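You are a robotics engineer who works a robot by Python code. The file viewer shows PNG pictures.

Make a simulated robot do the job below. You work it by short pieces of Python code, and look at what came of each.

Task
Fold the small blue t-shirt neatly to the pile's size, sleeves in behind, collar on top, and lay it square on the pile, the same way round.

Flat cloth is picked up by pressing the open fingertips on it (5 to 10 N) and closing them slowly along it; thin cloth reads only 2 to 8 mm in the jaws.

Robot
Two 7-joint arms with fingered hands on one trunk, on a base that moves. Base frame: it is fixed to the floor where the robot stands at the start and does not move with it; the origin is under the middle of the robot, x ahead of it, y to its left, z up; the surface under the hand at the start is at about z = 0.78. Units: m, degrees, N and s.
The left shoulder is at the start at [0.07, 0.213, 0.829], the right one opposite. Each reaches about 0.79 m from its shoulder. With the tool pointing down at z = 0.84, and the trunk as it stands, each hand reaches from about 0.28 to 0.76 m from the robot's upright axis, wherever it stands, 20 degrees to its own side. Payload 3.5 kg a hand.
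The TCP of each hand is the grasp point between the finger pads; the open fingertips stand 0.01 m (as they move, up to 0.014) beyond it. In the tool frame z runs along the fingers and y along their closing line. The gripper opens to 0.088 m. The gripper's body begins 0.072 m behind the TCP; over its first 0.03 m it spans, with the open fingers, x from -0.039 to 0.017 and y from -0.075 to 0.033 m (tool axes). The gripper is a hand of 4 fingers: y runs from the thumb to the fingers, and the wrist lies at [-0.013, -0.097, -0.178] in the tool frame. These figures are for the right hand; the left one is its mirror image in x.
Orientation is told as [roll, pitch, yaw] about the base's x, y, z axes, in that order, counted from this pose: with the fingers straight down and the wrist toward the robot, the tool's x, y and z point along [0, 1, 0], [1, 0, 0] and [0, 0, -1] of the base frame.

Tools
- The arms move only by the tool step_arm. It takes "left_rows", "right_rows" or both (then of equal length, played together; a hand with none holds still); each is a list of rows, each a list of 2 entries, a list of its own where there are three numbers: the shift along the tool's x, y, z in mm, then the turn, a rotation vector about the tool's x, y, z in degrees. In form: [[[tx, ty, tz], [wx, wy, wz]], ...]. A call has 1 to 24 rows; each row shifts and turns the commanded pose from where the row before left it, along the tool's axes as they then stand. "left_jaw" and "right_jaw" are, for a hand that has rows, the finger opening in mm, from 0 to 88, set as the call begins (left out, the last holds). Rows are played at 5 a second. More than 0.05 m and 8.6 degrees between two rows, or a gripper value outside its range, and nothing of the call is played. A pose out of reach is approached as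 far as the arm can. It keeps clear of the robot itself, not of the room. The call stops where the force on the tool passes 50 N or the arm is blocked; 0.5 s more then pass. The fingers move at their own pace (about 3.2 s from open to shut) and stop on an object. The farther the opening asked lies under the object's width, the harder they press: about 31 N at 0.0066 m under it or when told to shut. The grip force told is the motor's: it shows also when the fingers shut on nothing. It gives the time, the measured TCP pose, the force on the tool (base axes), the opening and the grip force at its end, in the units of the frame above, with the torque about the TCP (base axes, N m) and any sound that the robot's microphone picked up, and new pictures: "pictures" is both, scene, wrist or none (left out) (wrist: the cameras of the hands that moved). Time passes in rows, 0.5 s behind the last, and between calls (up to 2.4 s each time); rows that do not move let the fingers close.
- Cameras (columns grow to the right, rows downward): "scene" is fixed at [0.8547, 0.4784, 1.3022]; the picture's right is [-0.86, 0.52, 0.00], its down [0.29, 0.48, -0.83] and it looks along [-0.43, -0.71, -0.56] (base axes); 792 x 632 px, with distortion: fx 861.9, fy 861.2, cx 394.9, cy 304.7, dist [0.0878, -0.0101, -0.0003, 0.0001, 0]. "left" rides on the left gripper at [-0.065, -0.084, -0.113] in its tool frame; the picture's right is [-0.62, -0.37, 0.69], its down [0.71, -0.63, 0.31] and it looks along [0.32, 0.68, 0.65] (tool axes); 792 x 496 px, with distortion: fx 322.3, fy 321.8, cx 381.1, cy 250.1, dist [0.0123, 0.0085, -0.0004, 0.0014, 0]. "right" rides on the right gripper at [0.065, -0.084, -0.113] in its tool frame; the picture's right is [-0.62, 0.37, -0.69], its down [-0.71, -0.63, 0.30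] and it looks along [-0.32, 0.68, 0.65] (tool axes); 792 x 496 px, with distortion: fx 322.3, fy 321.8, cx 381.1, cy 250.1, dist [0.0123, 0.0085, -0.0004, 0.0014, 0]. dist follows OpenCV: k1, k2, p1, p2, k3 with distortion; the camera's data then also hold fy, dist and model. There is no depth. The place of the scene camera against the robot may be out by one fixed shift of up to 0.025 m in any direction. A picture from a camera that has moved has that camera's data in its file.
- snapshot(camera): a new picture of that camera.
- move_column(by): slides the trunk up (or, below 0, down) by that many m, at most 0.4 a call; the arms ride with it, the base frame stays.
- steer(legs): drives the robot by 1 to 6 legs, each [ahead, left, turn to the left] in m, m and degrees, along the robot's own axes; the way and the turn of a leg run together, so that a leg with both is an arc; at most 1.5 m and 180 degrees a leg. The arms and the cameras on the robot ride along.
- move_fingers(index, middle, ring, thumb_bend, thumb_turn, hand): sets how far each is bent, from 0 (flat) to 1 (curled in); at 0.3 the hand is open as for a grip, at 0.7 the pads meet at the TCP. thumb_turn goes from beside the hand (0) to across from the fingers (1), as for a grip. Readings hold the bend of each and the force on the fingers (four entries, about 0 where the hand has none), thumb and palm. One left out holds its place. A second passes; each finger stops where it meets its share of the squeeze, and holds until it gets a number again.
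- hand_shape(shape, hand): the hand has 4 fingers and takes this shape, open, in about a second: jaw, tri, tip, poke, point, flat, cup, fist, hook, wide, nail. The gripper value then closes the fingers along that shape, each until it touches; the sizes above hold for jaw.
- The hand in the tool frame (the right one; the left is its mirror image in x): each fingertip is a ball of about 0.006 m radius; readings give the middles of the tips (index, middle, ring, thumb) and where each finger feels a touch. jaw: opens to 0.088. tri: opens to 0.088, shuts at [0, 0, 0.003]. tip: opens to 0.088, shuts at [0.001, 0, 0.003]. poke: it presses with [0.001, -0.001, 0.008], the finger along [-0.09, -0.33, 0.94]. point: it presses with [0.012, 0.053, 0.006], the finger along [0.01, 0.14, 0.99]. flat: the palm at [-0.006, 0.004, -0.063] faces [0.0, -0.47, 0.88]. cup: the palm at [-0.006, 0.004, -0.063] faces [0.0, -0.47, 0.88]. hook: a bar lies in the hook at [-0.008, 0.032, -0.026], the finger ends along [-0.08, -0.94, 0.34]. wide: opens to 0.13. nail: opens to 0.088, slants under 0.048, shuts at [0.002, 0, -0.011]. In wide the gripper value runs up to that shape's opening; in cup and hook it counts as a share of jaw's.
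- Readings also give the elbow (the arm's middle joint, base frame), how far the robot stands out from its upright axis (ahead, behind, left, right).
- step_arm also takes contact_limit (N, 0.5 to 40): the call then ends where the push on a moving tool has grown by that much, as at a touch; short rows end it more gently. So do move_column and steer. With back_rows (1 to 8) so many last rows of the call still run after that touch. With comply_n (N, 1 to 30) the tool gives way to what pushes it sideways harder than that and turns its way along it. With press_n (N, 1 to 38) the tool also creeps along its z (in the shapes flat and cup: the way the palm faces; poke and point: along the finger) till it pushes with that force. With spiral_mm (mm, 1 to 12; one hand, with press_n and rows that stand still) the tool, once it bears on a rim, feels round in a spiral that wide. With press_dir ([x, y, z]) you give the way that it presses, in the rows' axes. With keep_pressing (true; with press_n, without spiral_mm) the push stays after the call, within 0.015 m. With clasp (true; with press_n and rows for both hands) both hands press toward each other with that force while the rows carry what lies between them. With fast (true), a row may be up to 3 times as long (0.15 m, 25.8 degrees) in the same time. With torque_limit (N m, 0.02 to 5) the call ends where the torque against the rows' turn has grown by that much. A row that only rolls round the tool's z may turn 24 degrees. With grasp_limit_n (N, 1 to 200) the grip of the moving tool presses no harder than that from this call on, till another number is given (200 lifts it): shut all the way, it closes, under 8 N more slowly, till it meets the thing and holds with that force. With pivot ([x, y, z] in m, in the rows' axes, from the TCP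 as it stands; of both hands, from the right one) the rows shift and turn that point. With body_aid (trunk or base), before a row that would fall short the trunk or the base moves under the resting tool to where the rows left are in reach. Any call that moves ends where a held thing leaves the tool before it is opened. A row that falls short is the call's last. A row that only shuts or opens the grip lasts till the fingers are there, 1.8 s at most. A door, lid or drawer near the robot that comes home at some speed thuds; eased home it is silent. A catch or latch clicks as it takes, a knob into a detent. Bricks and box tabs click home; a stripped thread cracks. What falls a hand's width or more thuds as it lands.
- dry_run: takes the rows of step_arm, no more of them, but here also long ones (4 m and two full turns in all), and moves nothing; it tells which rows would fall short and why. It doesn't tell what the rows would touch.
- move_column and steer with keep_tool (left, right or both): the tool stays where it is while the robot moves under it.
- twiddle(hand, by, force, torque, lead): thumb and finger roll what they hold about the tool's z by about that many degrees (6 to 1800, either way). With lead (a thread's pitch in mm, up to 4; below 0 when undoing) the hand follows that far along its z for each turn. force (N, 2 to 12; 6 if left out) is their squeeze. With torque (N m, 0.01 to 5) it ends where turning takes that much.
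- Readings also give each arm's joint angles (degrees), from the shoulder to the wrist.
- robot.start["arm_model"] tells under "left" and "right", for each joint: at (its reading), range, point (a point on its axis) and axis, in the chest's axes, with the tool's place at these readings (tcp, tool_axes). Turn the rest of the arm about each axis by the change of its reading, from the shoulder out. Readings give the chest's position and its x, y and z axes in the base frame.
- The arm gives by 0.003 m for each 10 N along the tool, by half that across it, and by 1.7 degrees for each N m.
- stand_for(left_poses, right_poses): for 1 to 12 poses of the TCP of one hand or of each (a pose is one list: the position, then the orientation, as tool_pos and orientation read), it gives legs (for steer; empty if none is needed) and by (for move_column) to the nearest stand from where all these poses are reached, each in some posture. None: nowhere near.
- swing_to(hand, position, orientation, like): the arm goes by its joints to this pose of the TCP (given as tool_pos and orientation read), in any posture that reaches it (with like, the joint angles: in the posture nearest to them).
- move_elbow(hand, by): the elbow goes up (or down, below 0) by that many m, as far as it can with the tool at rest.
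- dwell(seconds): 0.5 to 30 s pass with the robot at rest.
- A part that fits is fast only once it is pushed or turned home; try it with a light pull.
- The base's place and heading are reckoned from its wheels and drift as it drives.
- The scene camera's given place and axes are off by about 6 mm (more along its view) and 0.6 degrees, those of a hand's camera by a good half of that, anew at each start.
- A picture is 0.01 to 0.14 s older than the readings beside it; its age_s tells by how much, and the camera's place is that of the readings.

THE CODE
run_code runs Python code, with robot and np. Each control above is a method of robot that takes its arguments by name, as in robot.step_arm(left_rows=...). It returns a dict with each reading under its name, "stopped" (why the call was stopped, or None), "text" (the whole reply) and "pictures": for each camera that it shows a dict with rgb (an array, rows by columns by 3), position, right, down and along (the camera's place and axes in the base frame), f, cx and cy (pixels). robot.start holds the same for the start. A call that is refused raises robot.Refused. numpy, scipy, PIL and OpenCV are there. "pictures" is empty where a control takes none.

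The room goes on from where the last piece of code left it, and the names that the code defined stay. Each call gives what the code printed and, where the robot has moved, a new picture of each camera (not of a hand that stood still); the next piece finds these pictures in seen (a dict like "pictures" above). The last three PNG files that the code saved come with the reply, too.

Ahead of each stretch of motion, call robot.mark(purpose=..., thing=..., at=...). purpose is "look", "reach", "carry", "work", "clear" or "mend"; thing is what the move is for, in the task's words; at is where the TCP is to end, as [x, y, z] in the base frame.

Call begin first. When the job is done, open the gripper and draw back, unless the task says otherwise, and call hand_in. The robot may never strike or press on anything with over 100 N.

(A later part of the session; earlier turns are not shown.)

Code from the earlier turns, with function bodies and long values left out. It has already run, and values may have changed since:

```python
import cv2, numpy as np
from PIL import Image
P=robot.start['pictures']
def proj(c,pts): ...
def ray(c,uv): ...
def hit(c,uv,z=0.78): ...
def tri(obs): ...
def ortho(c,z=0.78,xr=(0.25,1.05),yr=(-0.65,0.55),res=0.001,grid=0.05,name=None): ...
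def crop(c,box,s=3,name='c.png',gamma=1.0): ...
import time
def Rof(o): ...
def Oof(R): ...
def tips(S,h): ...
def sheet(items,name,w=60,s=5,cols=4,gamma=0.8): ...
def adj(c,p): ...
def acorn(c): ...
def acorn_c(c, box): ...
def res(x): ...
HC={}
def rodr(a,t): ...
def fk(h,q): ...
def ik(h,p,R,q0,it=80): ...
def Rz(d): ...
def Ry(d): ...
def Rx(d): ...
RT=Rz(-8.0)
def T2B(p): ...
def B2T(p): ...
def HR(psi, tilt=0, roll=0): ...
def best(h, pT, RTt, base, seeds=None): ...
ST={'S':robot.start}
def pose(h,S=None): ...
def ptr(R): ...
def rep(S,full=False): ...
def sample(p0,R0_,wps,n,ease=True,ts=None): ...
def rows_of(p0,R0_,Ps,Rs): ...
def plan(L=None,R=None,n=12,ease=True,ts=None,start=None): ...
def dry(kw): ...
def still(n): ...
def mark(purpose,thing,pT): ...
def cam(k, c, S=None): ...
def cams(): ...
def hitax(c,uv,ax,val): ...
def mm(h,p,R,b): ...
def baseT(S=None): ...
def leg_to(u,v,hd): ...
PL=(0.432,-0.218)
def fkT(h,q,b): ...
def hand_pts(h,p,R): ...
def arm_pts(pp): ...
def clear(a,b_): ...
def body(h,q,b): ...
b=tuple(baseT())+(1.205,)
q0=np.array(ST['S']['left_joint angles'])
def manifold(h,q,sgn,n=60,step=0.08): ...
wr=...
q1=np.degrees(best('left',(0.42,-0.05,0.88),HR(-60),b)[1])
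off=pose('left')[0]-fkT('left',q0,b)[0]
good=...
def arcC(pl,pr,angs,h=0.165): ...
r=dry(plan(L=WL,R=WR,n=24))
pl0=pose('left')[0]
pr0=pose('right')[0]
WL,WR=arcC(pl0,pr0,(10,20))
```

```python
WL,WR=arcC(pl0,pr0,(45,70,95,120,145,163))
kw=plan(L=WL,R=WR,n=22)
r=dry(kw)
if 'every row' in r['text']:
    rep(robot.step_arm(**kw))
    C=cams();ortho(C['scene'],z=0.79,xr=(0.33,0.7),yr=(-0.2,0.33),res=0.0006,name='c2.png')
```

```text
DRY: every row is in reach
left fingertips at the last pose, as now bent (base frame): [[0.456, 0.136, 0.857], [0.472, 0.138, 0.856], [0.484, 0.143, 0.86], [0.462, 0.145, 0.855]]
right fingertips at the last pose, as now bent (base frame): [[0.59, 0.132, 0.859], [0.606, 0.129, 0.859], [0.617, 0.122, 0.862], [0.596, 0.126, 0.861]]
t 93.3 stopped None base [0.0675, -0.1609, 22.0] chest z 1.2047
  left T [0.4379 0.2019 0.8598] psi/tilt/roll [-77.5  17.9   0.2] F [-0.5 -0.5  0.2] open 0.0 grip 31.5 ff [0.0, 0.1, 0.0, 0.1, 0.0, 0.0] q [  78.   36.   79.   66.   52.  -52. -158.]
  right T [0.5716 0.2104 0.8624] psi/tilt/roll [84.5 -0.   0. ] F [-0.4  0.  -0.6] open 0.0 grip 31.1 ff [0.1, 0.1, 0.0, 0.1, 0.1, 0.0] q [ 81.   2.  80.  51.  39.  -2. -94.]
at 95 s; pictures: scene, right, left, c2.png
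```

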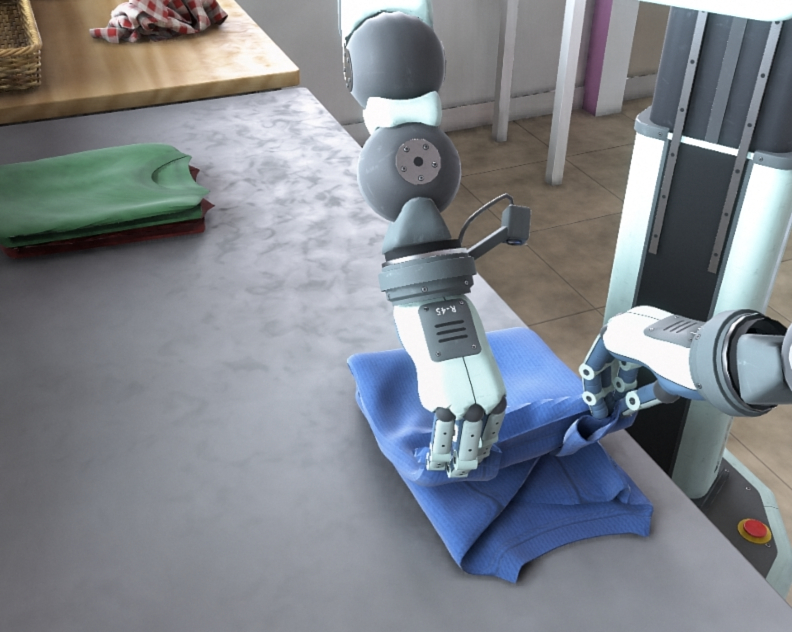

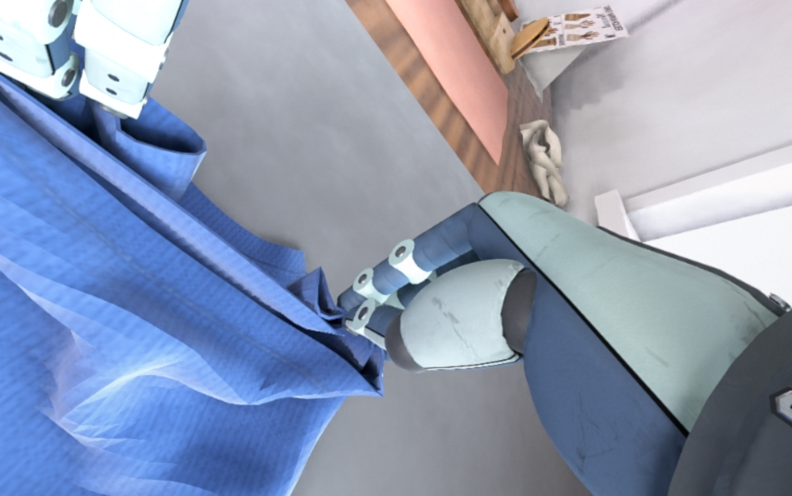

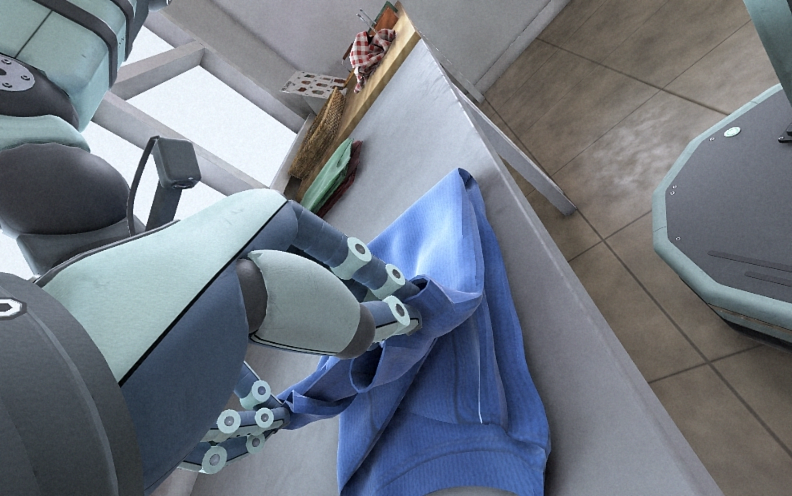

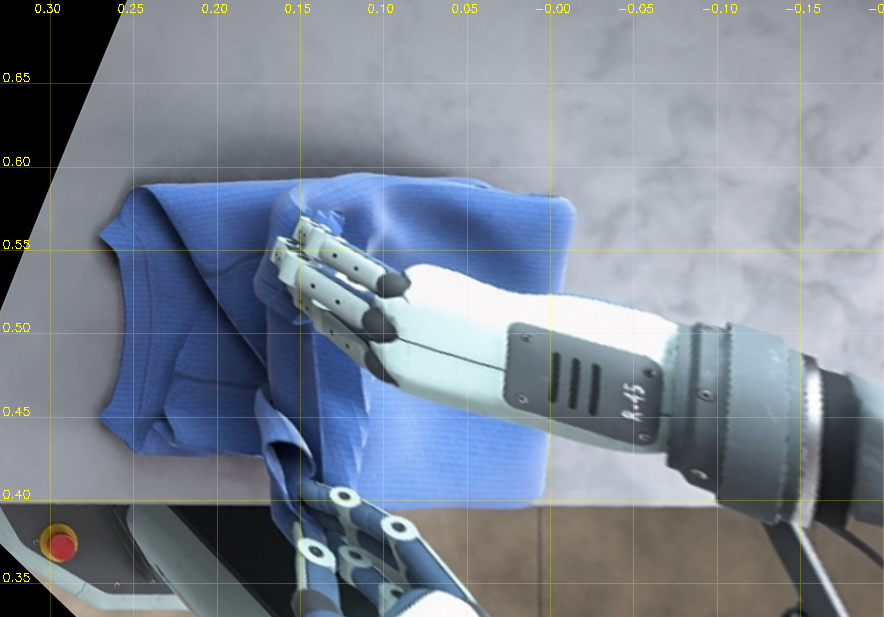

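```python
print('near crease corner',tri([(C['scene'],(522,328)),(C['left'],(462,169))]))
crop(C['scene'],(330,310,680,600),3,'c1.png',1.1);crop(C['left'],(240,150,580,496),3,'c3.png',0.9)
```

```text
near crease corner (array([0.4084, 0.0162, 0.7942]), [0.0020577809700999387, 0.0020577809701000315])
at 95 s; pictures: c1.png, c3.png
```

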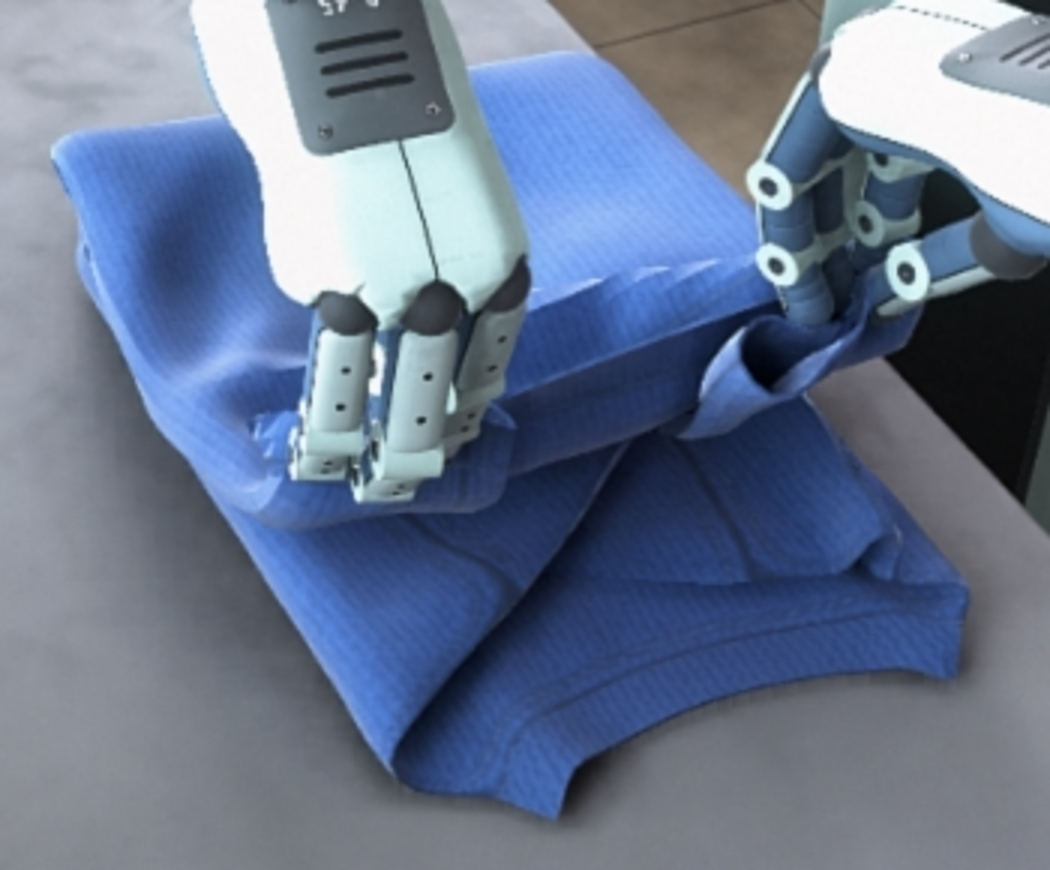

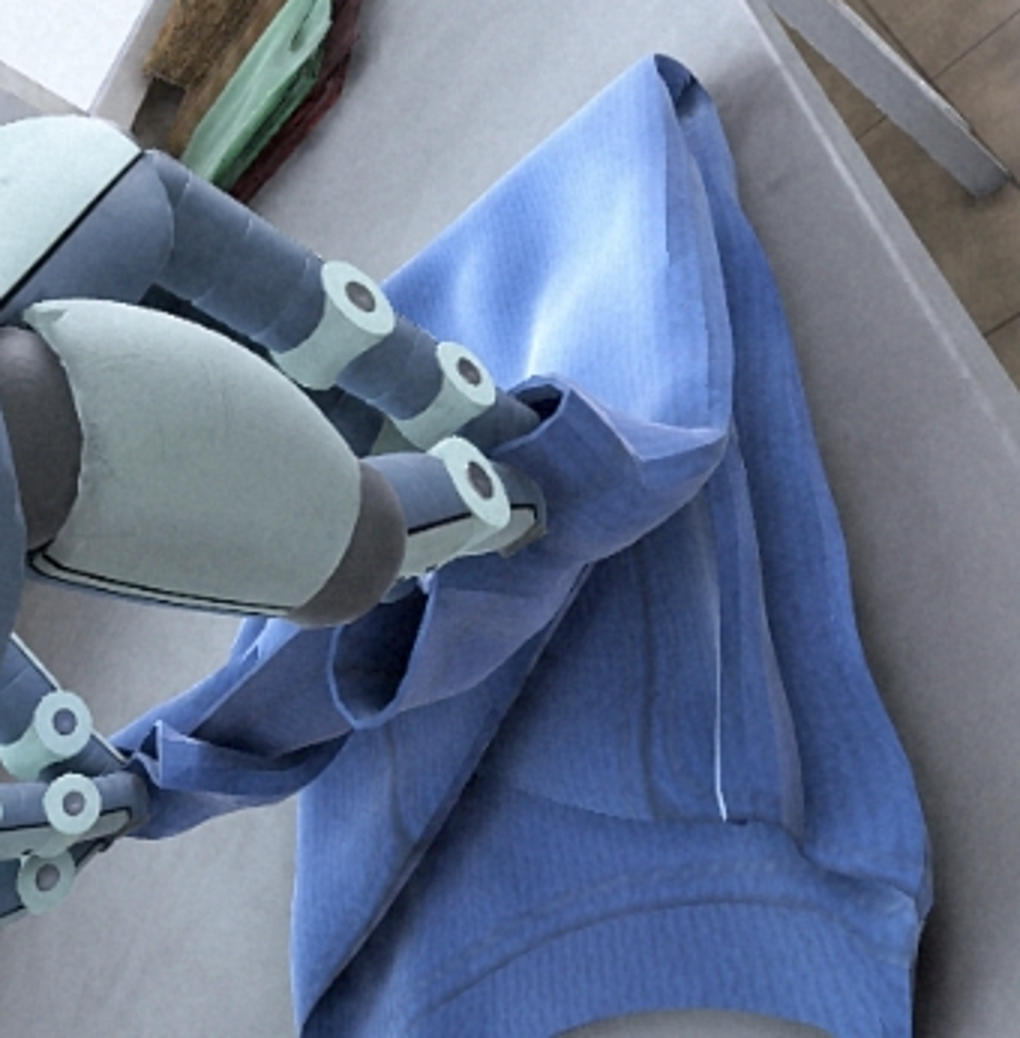

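```python
kw=plan(L=[((0.438,0.215,0.84),HR(-78,24)),((0.438,0.223,0.813),HR(-78,30))],R=[((0.572,0.218,0.842),HR(82,-3)),((0.572,0.225,0.815),HR(80,-6))],n=7)
r=dry(kw)
WL2=[((0.438,0.228,0.815),HR(-78,28)),((0.438,0.262,0.814),HR(-78,15))];WR2=[((0.572,0.230,0.815),HR(80,-5)),((0.572,0.262,0.817),HR(78,3))]
r2=dry(plan(L=[((0.438,0.223,0.813),HR(-78,30))]+WL2,R=[((0.572,0.225,0.815),HR(80,-6))]+WR2,n=14))
if 'every row' in r['text']:
    rep(robot.step_arm(**kw))
    if 'every row' in r2['text']:
        mark('clear','hem of the blue t-shirt',(0.438,0.262,0.814))
        rep(robot.step_arm(**plan(L=WL2,R=WR2,n=9,ts=[0,0.4,1]),left_jaw=24,right_jaw=24))
    C=cams();ortho(C['scene'],z=0.795,xr=(0.33,0.7),yr=(-0.2,0.33),res=0.0006,name='c2.png')
```

```text
DRY: every row is in reach
left fingertips at the last pose, as now bent (base frame): [[0.459, 0.156, 0.811], [0.475, 0.158, 0.809], [0.487, 0.163, 0.812], [0.465, 0.164, 0.807]]
right fingertips at the last pose, as now bent (base frame): [[0.593, 0.146, 0.811], [0.608, 0.142, 0.811], [0.619, 0.135, 0.815], [0.598, 0.14, 0.814]]
DRY: every row is in reach
left fingertips at the last pose, as now bent (base frame): [[0.464, 0.196, 0.811], [0.48, 0.197, 0.809], [0.493, 0.202, 0.814], [0.471, 0.204, 0.809]]
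right fingertips at the last pose, as now bent (base frame): [[0.598, 0.183, 0.814], [0.613, 0.179, 0.814], [0.624, 0.17, 0.817], [0.603, 0.177, 0.816]]
t 97.3 stopped None base [0.0675, -0.1609, 22.0] chest z 1.2052
  left T [0.4382 0.2236 0.8128] psi/tilt/roll [-78.   30.4   0.1] F [-0.4 -0.8  0.2] open 0.0 grip 31.4 ff [0.1, 0.0, 0.0, 0.0, 0.0, 0.0] q [  71.   25.   63.   38.   28.  -81. -154.]
  right T [0.5726 0.2268 0.8141] psi/tilt/roll [80.  -6.1 -0.2] F [-0.1  0.2 -0.1] open 0.0 grip 31.0 ff [0.1, 0.0, 0.0, 0.0, 0.1, 0.1] q [ 75. -20.  56.  14.  34. -24. -84.]
t 99.7 stopped None base [0.0675, -0.1609, 22.0] chest z 1.2055
  left T [0.4382 0.2622 0.8137] psi/tilt/roll [-78.2  15.    0.2] F [-0.3 -0.6  0.4] open 0.0246 grip 0.1 ff [0.1, 0.1, 0.1, 0.0, 0.1, 0.0] q [  80.   28.   54.   47.   28.  -69. -150.]
  right T [0.5727 0.2616 0.8168] psi/tilt/roll [78.1  3.   0.3] F [ 0.1  0.  -0.3] open 0.0228 grip 0.1 ff [0.0, 0.0, 0.0, 0.1, 0.0, 0.0] q [ 75. -18.  50.  20.  20. -19. -71.]
at 100 s; pictures: scene, right, left, c2.png
```

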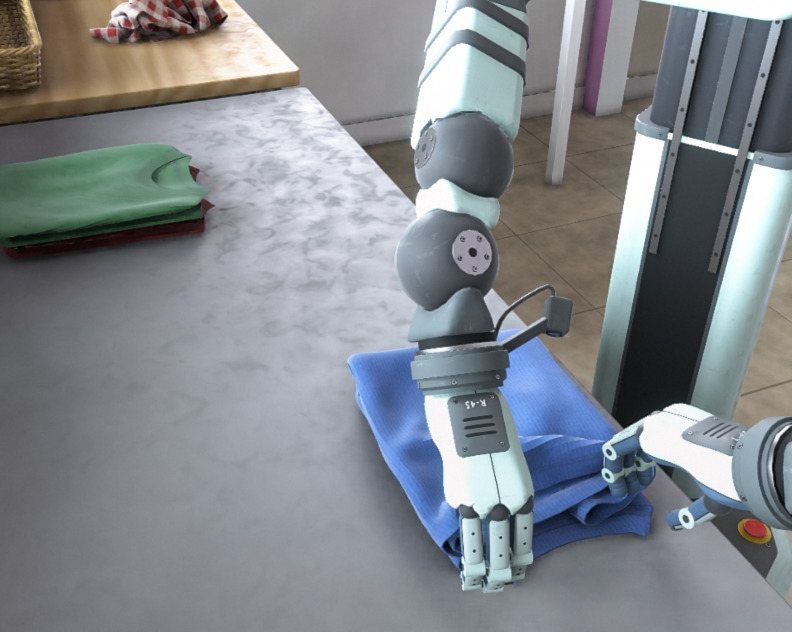

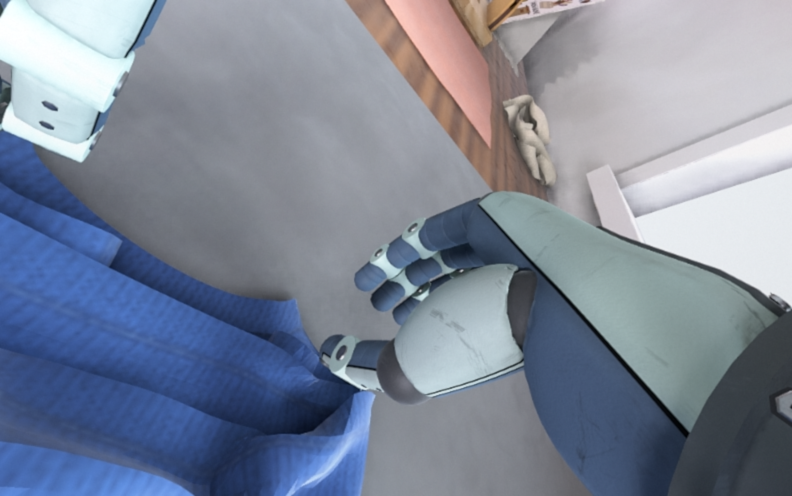

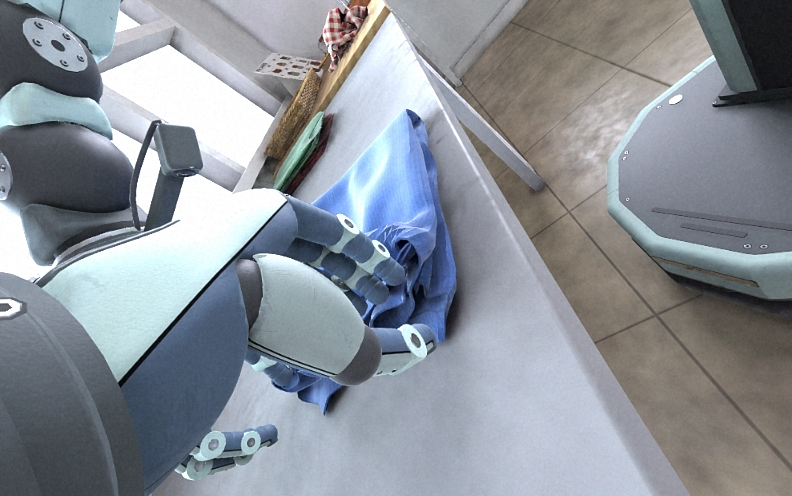

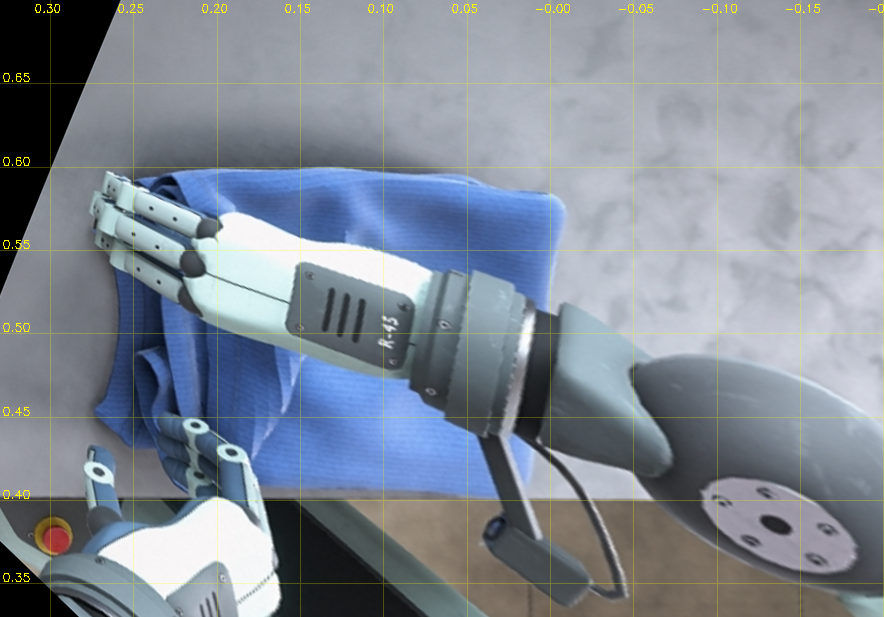

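```python
t0=time.time();out=[]
for bu in (0.09,0.16):
 for bv in (-0.15,-0.25,-0.33,-0.4):
  for hd in (30,40,50):
    b=(bu,bv,hd,1.2)
    s=[mm('left',(0.435,0.025,0.795),HR(p,t),b) for p,t in((45,25),(60,25),(60,40))]+[mm('right',(0.575,0.025,0.795),HR(p,t),b) for p,t in((105,25),(115,40))]
    out.append((min(s[1],s[3]),b,np.round(s)))
out.sort(key=lambda t:-t[0])
for o in out[:9]:print(o)
print([o for o in out if o[1][:3]==(0.09,-0.15,30)])
for b in [(0.16,-0.33,-10,1.2),(0.2,-0.36,-5,1.2),(0.2,-0.36,-5,1.1),(0.24,-0.36,-5,1.15)]:
    print(b,[ '%.0f/%.0f'%(mm('left',(u,-0.35,z),HR(-33,t),b),mm('right',(u,-0.49,z),HR(20,t),b)) for u,z,t in((0.62,1.1,10),(0.85,0.84,0),(0.85,0.84,-20),(0.88,0.84,0))])
print(time.time()-t0)
```

```text
(np.float64(29.87826949690092), (0.16, -0.4, 50, 1.2), array([40., 30., 18., 46., 37.]))
(np.float64(29.26930529966065), (0.09, -0.4, 50, 1.2), array([ 34.,  29.,  23.,  41., -11.]))
(np.float64(25.663334434305806), (0.09, -0.33, 50, 1.2), array([29., 26., 17., 56., 34.]))
(np.float64(23.569504789470816), (0.16, -0.4, 40, 1.2), array([36., 24., 11., 32., -3.]))
(np.float64(18.791377556076732), (0.09, -0.33, 40, 1.2), array([33., 19., 10., 42., -3.]))
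(np.float64(17.91024197450943), (0.16, -0.33, 50, 1.2), array([31., 18.,  8., 57., 43.]))
(np.float64(15.42870879560279), (0.09, -0.25, 50, 1.2), array([22., 15.,  8., 54., 41.]))
(np.float64(13.663752778040356), (0.09, -0.33, 30, 1.2), array([ 25.,  14.,   4.,  23., -29.]))
(np.float64(12.351739236375785), (0.16, -0.33, 40, 1.2), array([24., 12.,  1., 43., 41.]))
[(np.float64(-192.53844902140355), (0.09, -0.15, 30, 1.2), array([   4., -193.,  -64.,   54.,   43.]))]
(0.16, -0.33, -10, 1.2) ['15/20', '31/-10', '-24/-56', '16/-35']
(0.2, -0.36, -5, 1.2) ['8/7', '35/33', '12/-10', '29/25']
(0.2, -0.36, -5, 1.1) ['17/16', '38/37', '15/13', '33/30']
(0.24, -0.36, -5, 1.15) ['4/2', '42/42', '23/22', '38/37']
8.108872652053833
at 100 s; pictures: none, as the robot has not moved
```

```python
print('leg foot',hit(C['left'],[(535,190)],0.0))
B2=(0.11,-0.34,48.0)
def preride(p,R,bt):
    b=baseT();Q=Rz(b[2]-bt[2]);return Q@(np.array(p)-[bt[0],bt[1],0])+[b[0],b[1],0],Q@R
tl=preride((0.435,0.0,0.875),HR(58,20),B2);tr=preride((0.578,0.0,0.88),HR(108,20),B2)
print(tl[0],ptr(tl[1]),tr[0],ptr(tr[1]))
WL=[((0.44,0.265,0.85),HR(-68,14)),((0.46,0.19,0.90),HR(-15,12)),tl];WR=[((0.574,0.258,0.852),HR(79,5)),((0.625,0.15,0.895),HR(85,12)),tr]
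kw=plan(L=WL,R=WR,n=21,ts=[0,0.12,0.55,1])
Pl,Rl_=sample(*pose('left'),WL,21,ts=[0,0.12,0.55,1]);Pr,Rr_=sample(*pose('right'),WR,21,ts=[0,0.12,0.55,1])
print([round(clear(hand_pts('left',Pl[i],Rl_[i]),hand_pts('right',Pr[i],Rr_[i])),3) for i in range(21)])
r=dry(kw)
```

```text
leg foot [[ 0.442  -0.6828  0.    ]]
[0.5034 0.073  0.875 ] [40. 20.  0.] [0.6394 0.0288 0.88  ] [90. 20.  0.]
[np.float64(0.038), np.float64(0.039), np.float64(0.041), np.float64(0.042), np.float64(0.045), np.float64(0.052), np.float64(0.061), np.float64(0.072), np.float64(0.084), np.float64(0.089), np.float64(0.093), np.float64(0.095), np.float64(0.097), np.float64(0.097), np.float64(0.097), np.float64(0.096), np.float64(0.095), np.float64(0.094), np.float64(0.085), np.float64(0.079), np.float64(0.077)]
DRY: every row is in reach
left fingertips at the last pose, as now bent (base frame): [[0.527, 0.007, 0.879], [0.519, 0.019, 0.879], [0.512, 0.031, 0.882], [0.494, -0.007, 0.867]]
right fingertips at the last pose, as now bent (base frame): [[0.633, -0.044, 0.884], [0.648, -0.045, 0.883], [0.66, -0.048, 0.887], [0.633, -0.079, 0.872]]
at 100 s; pictures: scene
```

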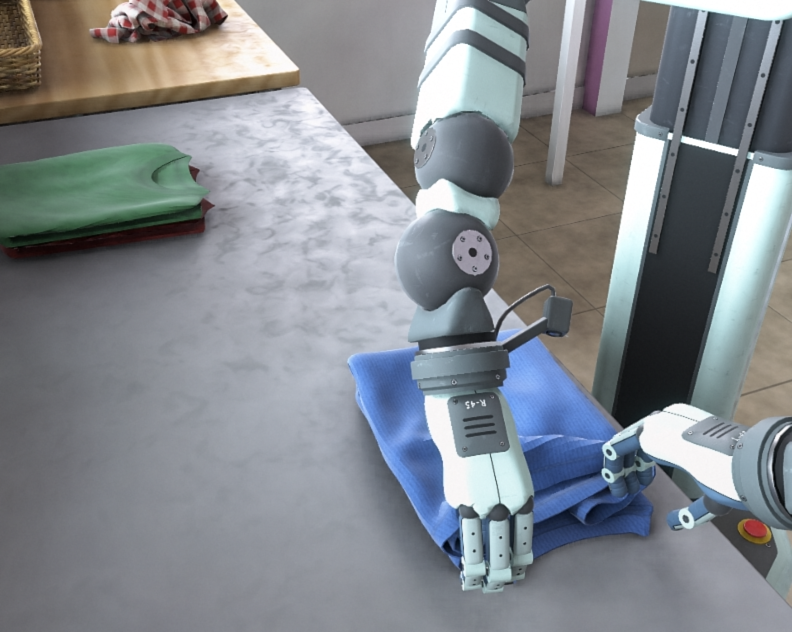

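```python
mark('reach','folded blue t-shirt',(0.435,0.02,0.795))
rep(robot.step_arm(**kw,left_jaw=40,right_jaw=40))
C=cams()
ims=[ortho(C[k],z=0.797,xr=(0.36,0.66),yr=(-0.05,0.31),res=0.0008) for k in('scene','left','right')]
Image.fromarray(np.hstack(ims)).save('c2.png')
```

```text
t 104.9 stopped None base [0.0675, -0.1609, 22.0] chest z 1.205
  left T [0.5039 0.0711 0.8753] psi/tilt/roll [40.  19.5  0.3] F [-0.9  0.1  0.3] open 0.0396 grip 0.2 ff [0.0, 0.0, 0.0, 0.0, 0.0, 0.1] q [ 44.  10. 111. 103.  56. 103. -48.]
  right T [0.6377 0.0275 0.881 ] psi/tilt/roll [89.8 19.9  0.1] F [-0.1 -0.1 -0.1] open 0.0389 grip 0.0 ff [0.0, 0.1, 0.1, 0.0, 0.1, 0.0] q [ 90.  43.  54.  87.  -2. -14. -97.]
at 105 s; pictures: scene, right, left, c2.png
```

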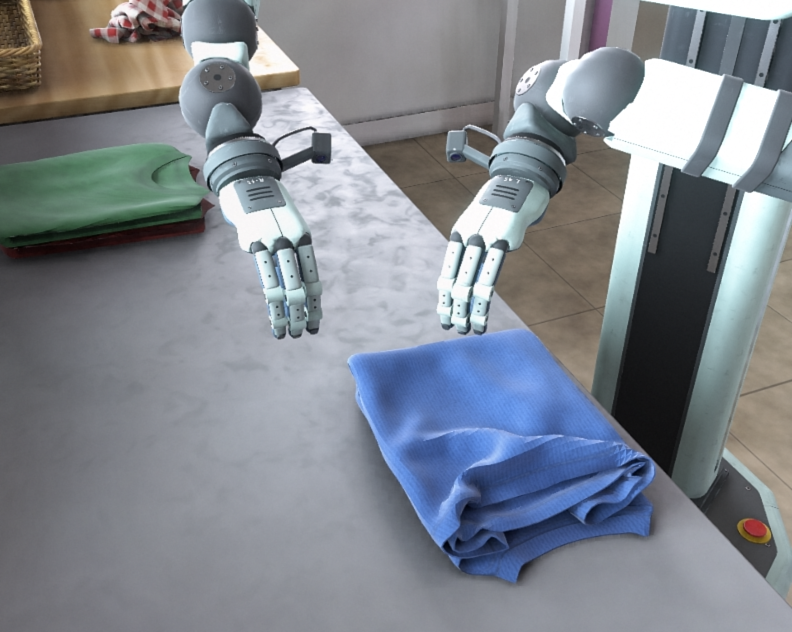

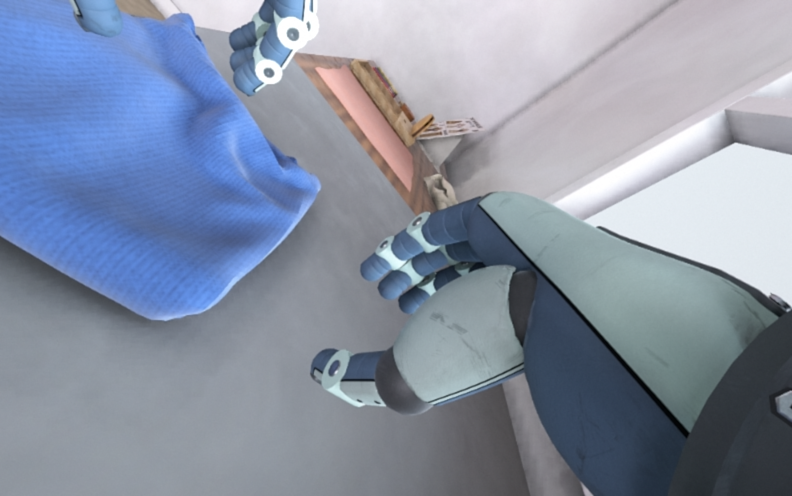

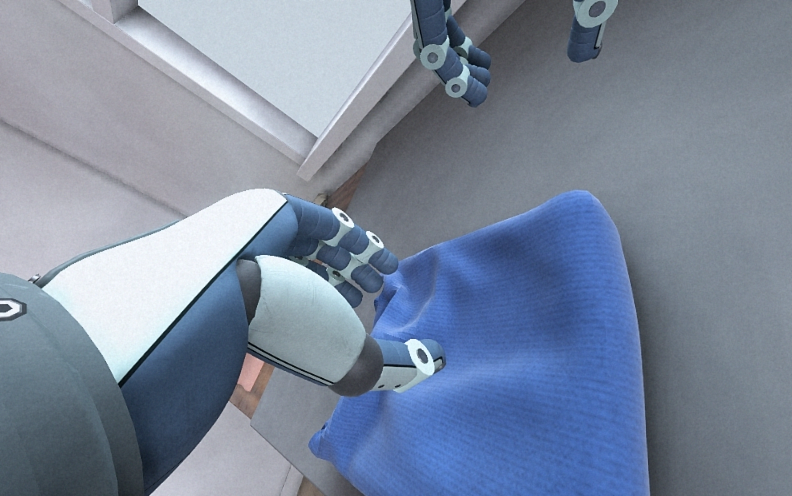

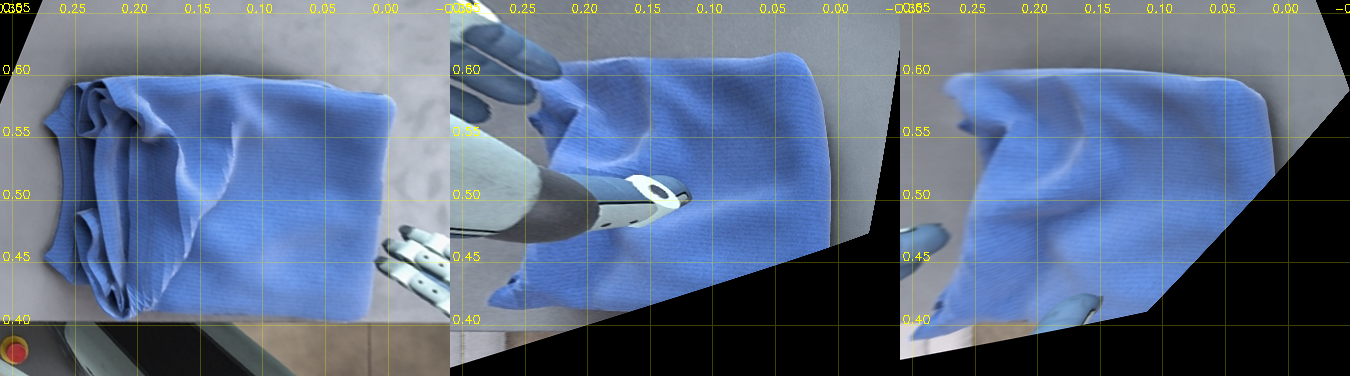

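```python
print('far crease corner',tri([(C['scene'],(350,358)),(C['left'],(580,191)),(C['right'],(165,319))]))
lg=leg_to(*B2);print(lg)
rep(robot.steer(legs=[lg]));print(baseT())
C=cams()
ims=[ortho(C[k],z=0.792,xr=(0.36,0.66),yr=(-0.08,0.2),res=0.0006,grid=0.025) for k in('left','right')]
Image.fromarray(np.hstack(ims)).save('c2.png')
```

```text
far crease corner (array([0.587 , 0.0164, 0.8152]), [0.0024770858855415676, 0.006623041951804155, 0.006258466669397099])
[-0.1039, -0.1614, 18.0]
t 107.1 stopped None base [0.0579, -0.3529, 40.4] chest z 1.2051
  left T [ 0.4317 -0.0012  0.8755] psi/tilt/roll [58.5 19.7  0.3] F [-0.6  0.   0.2] open 0.0396 grip 0.0 ff [0.0, 0.0, 0.0, 0.0, 0.2, 0.0] q [ 44.  10. 110. 103.  56. 104. -48.]
  right T [ 0.5725 -0.0007  0.8812] psi/tilt/roll [108.3  19.9   0.1] F [ 0.  -0.1 -0.4] open 0.0389 grip 0.0 ff [0.1, 0.0, 0.0, 0.0, 0.0, 0.0] q [ 90.  43.  54.  87.  -2. -14. -97.]
[ 0.1065 -0.3414 48.4   ]
at 107 s; pictures: scene, right, left, c2.png
```

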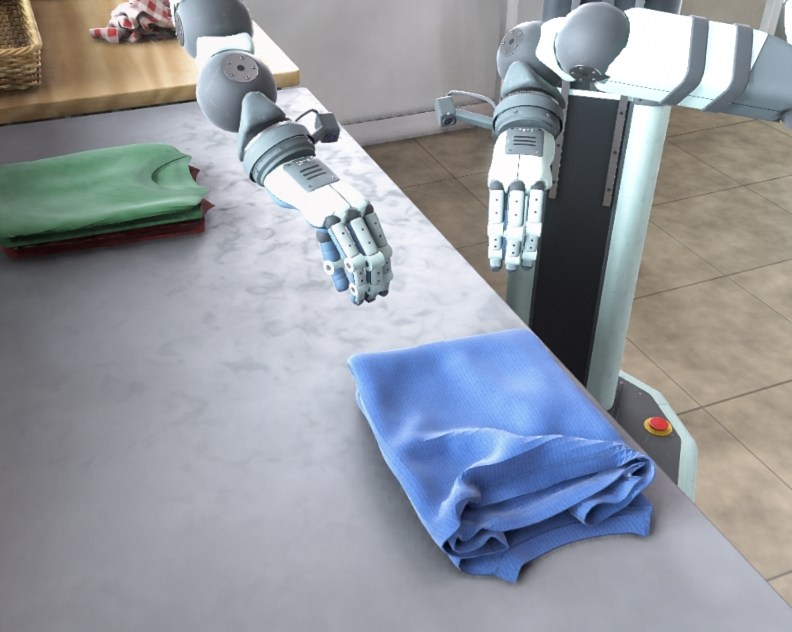

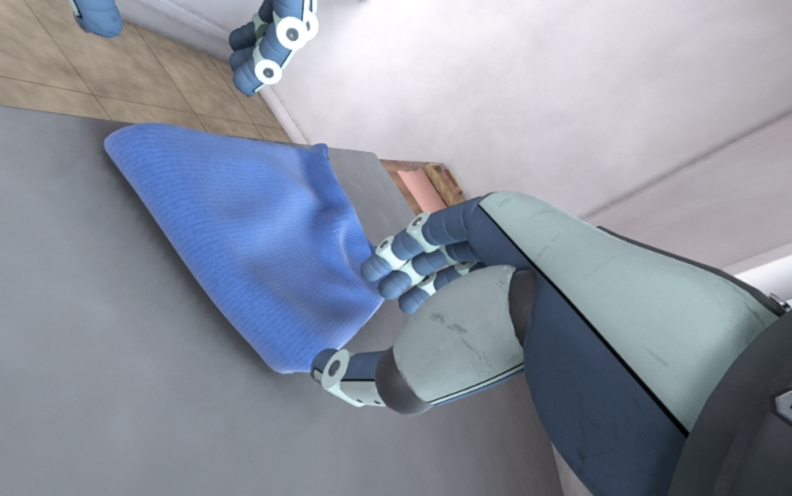

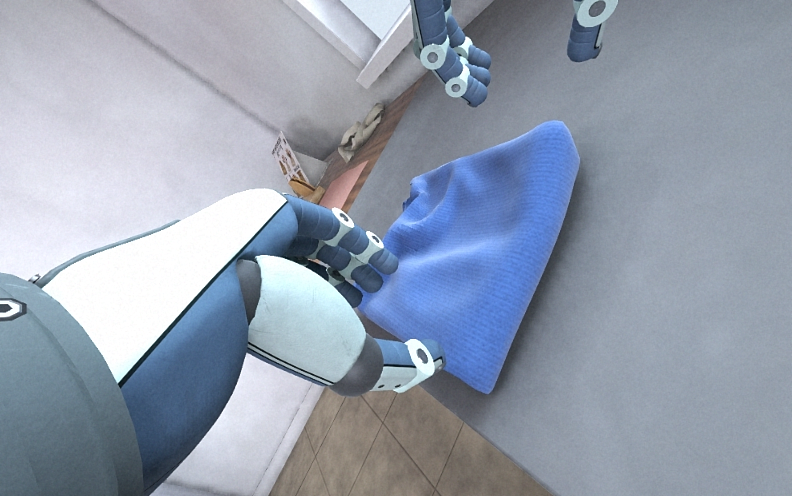

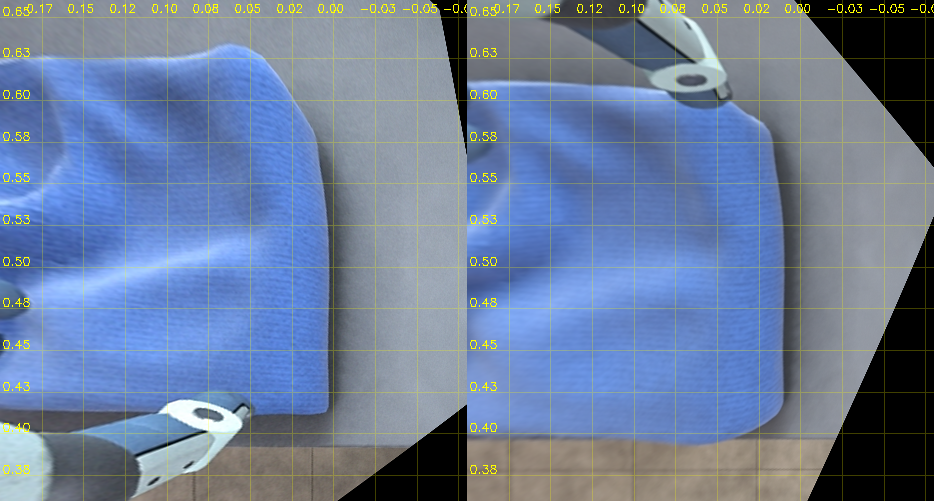

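```python
crop(C['scene'],(400,400,680,600),4,'c1.png',1.1);crop(C['right'],(220,120,400,330),5,'c2.png',0.9);crop(C['left'],(370,140,520,290),6,'c3.png',0.8)
import os;print(len(os.listdir('.')),os.listdir('.')[:20])
```

```text
13 ['now.json', '.link', 'o_scene.png', '.new', '.mark', 'o_left.png', 'c2.png', '.shown', 'printed.txt', 'c1.png', 'c3.png', 'pics', 'o_right.png']
at 107 s; pictures: c1.png, c2.png, c3.png
```

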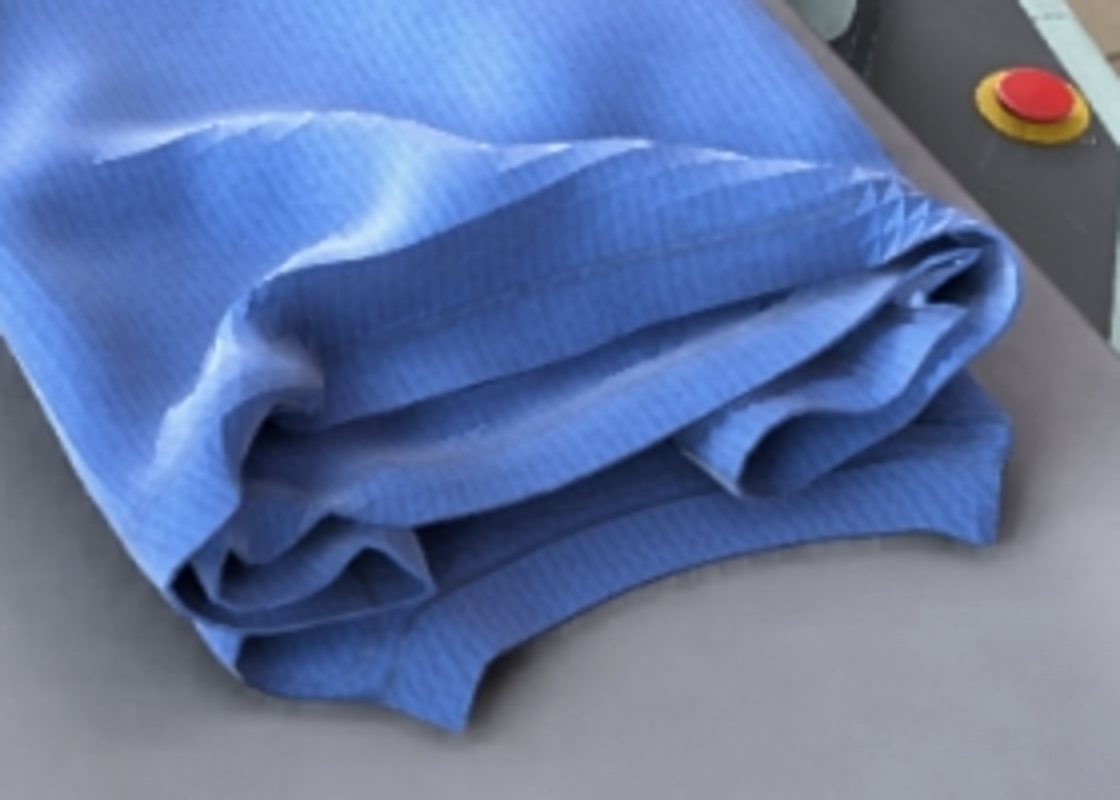

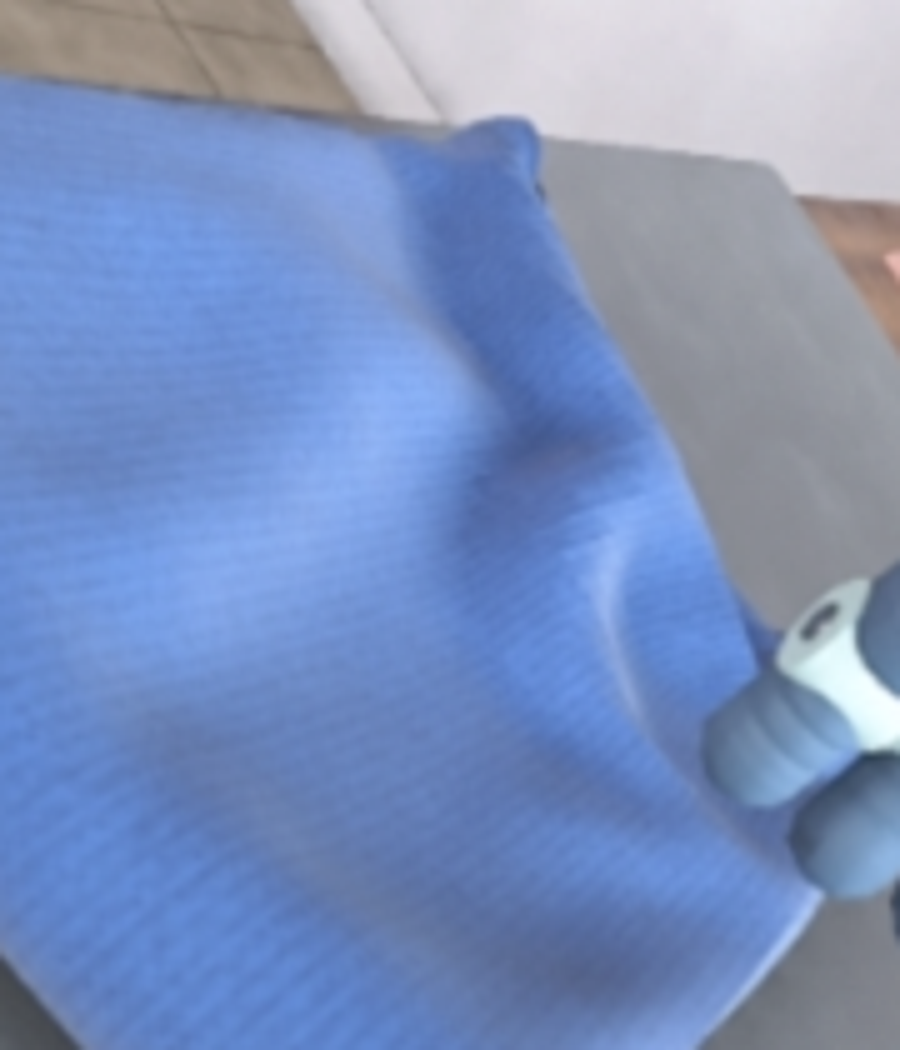

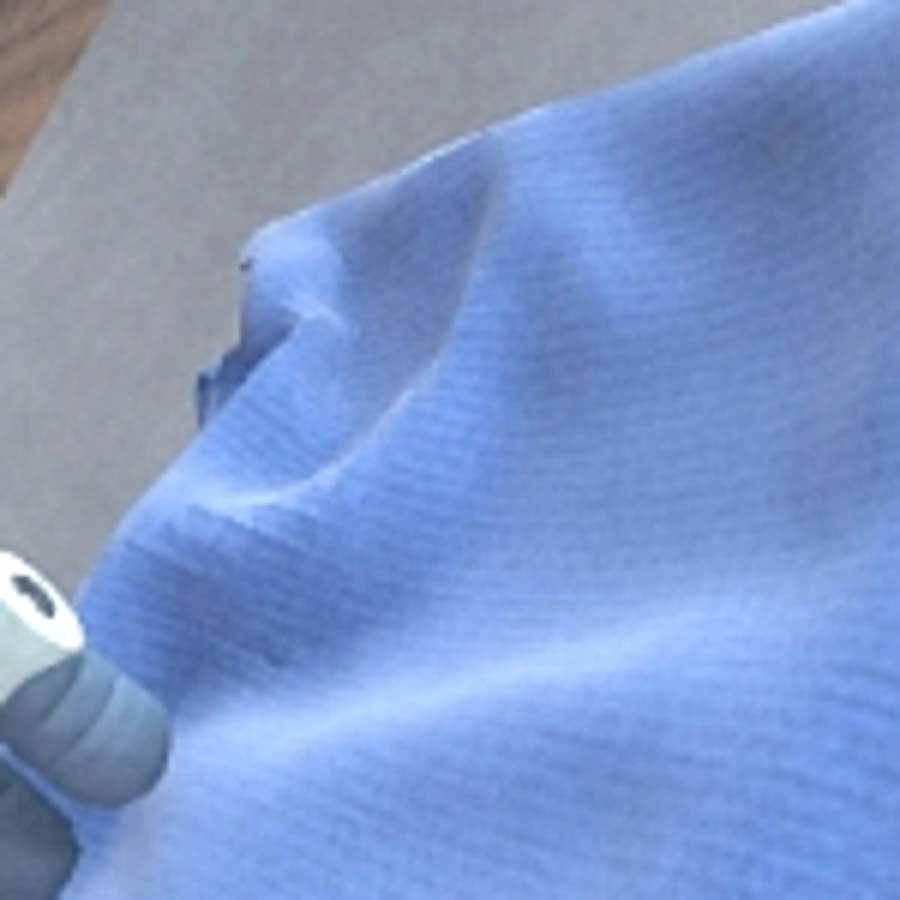

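```python
fs=sorted(os.listdir('pics'));print(len(fs),fs[:40])
f=[x for x in fs if 'right' in x][:12];print(f)
im=Image.open('pics/'+f[2]);print(im.info)
```

```text
320 ['000_left.json', '000_left.png', '000_right.json', '000_right.png', '000_scene.json', '000_scene.png', '001_left.json', '001_left.png', '001_right.json', '001_right.png', '001_scene.json', '001_scene.png', '002_scene.json', '002_scene.png', '005_left.json', '005_left.png', '005_right.json', '005_right.png', '005_scene.json', '005_scene.png', '009_scene.json', '009_scene.png', '010_left.json', '010_left.png', '011_right.json', '011_right.png', '012_left.json', '012_left.png', '012_right.json', '012_right.png', '012_scene.json', '012_scene.png', '015_left.json', '015_left.png', '015_right.json', '015_right.png', '015_scene.json', '015_scene.png', '018_left.json', '018_left.png']
['000_right.json', '000_right.png', '001_right.json', '001_right.png', '005_right.json', '005_right.png', '011_right.json', '011_right.png', '012_right.json', '012_right.png', '015_right.json', '015_right.png']
Traceback (most recent call last):
  File "code51", line 4, in <module>
    im=Image.open('pics/'+f[2]);print(im.info)
PIL.UnidentifiedImageError: cannot identify image file 'pics/001_right.json'
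at 107 s; pictures: none, as the robot has not moved
```

```python
import json
print(open('pics/005_right.json').read())
def load(n):
    d=json.load(open('pics/%s.json'%n));d['rgb']=np.array(Image.open('pics/%s.png'%n).convert('RGB'));return d
cand=[]
for x in fs:
    if x.endswith('.png') and 'scene' not in x:
        a=np.array(Image.open('pics/'+x).convert('RGB')).astype(int)
        g=((a[...,1]-a[...,0]>22)&(a[...,1]-a[...,2]>14)).sum()
        if g>300:cand.append((x[:-4],int(g)))
print(cand)
```

```text
{"position": [0.4891, -0.1109, 1.1329], "right": [0.2778, -0.6608, 0.6973], "down": [-0.7237, -0.6212, -0.3003], "along": [0.6317, -0.4212, -0.6508], "f": 322.3, "cx": 381.1, "cy": 250.1, "fy": 321.8, "dist": [0.0123, 0.0085, -0.0004, 0.0014, 0], "model": "radial", "age_s": 0.029}
[('000_right', 5922), ('001_right', 5736), ('005_right', 5412), ('020_right', 1565), ('043_right', 6726), ('044_right', 6668), ('047_right', 1601), ('051_right', 1270), ('052_right', 959), ('057_right', 529), ('058_right', 374), ('071_right', 11057), ('072_right', 10535), ('076_right', 11050), ('077_right', 11009), ('080_right', 10437), ('085_right', 10664), ('086_right', 11068), ('090_right', 10869), ('091_right', 10663), ('128_left', 542), ('145_left', 306)]
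at 107 s; pictures: none, as the robot has not moved
```

```python
def camT(d,h):
    # stored hand picture -> corrected, table frame (tool axes recovered from the camera axes)
    A=np.array([d['right'],d['down'],d['along']]).T;c0=P[h];A0=np.array([c0['right'],c0['down'],c0['along']]).T
    Rt=A@A0.T@Rof(robot.start[h+'_orientation']);c=adj(d,np.r_[Rt@HC[h][0],Rt@HC[h][1]])
    for a in('position','right','down','along'): c[a]=RT.T@np.array(c[a])
    return c
ns=[x[:-4] for x in fs if x.endswith('right.png')];print(ns[:24])
old={n:camT(load(n),'right') for n in ('012_right','015_right','020_right','043_right','071_right','076_right','090_right')}
tiles=[cv2.resize(old[n]['rgb'][346:496,380:620],None,fx=2,fy=2,interpolation=cv2.INTER_CUBIC) for n in list(old)[:6]]
Image.fromarray((255*(np.vstack([np.hstack(tiles[:3]),np.hstack(tiles[3:])])/255.)**0.7).astype(np.uint8)).save('c1.png')
ims=[(255*(ortho(old[n],z=0.80,xr=(0.58,0.93),yr=(-0.56,-0.27),res=0.0007,grid=0.025)/255.)**0.7).astype(np.uint8) for n in('012_right','020_right','076_right')]
Image.fromarray(np.hstack(ims)).save('c2.png')
```

```text
['000_right', '001_right', '005_right', '011_right', '012_right', '015_right', '018_right', '020_right', '023_right', '026_right', '032_right', '033_right', '037_right', '038_right', '043_right', '044_right', '047_right', '051_right', '052_right', '057_right', '058_right', '064_right', '065_right', '071_right']
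at 107 s; pictures: c1.png, c2.png
```

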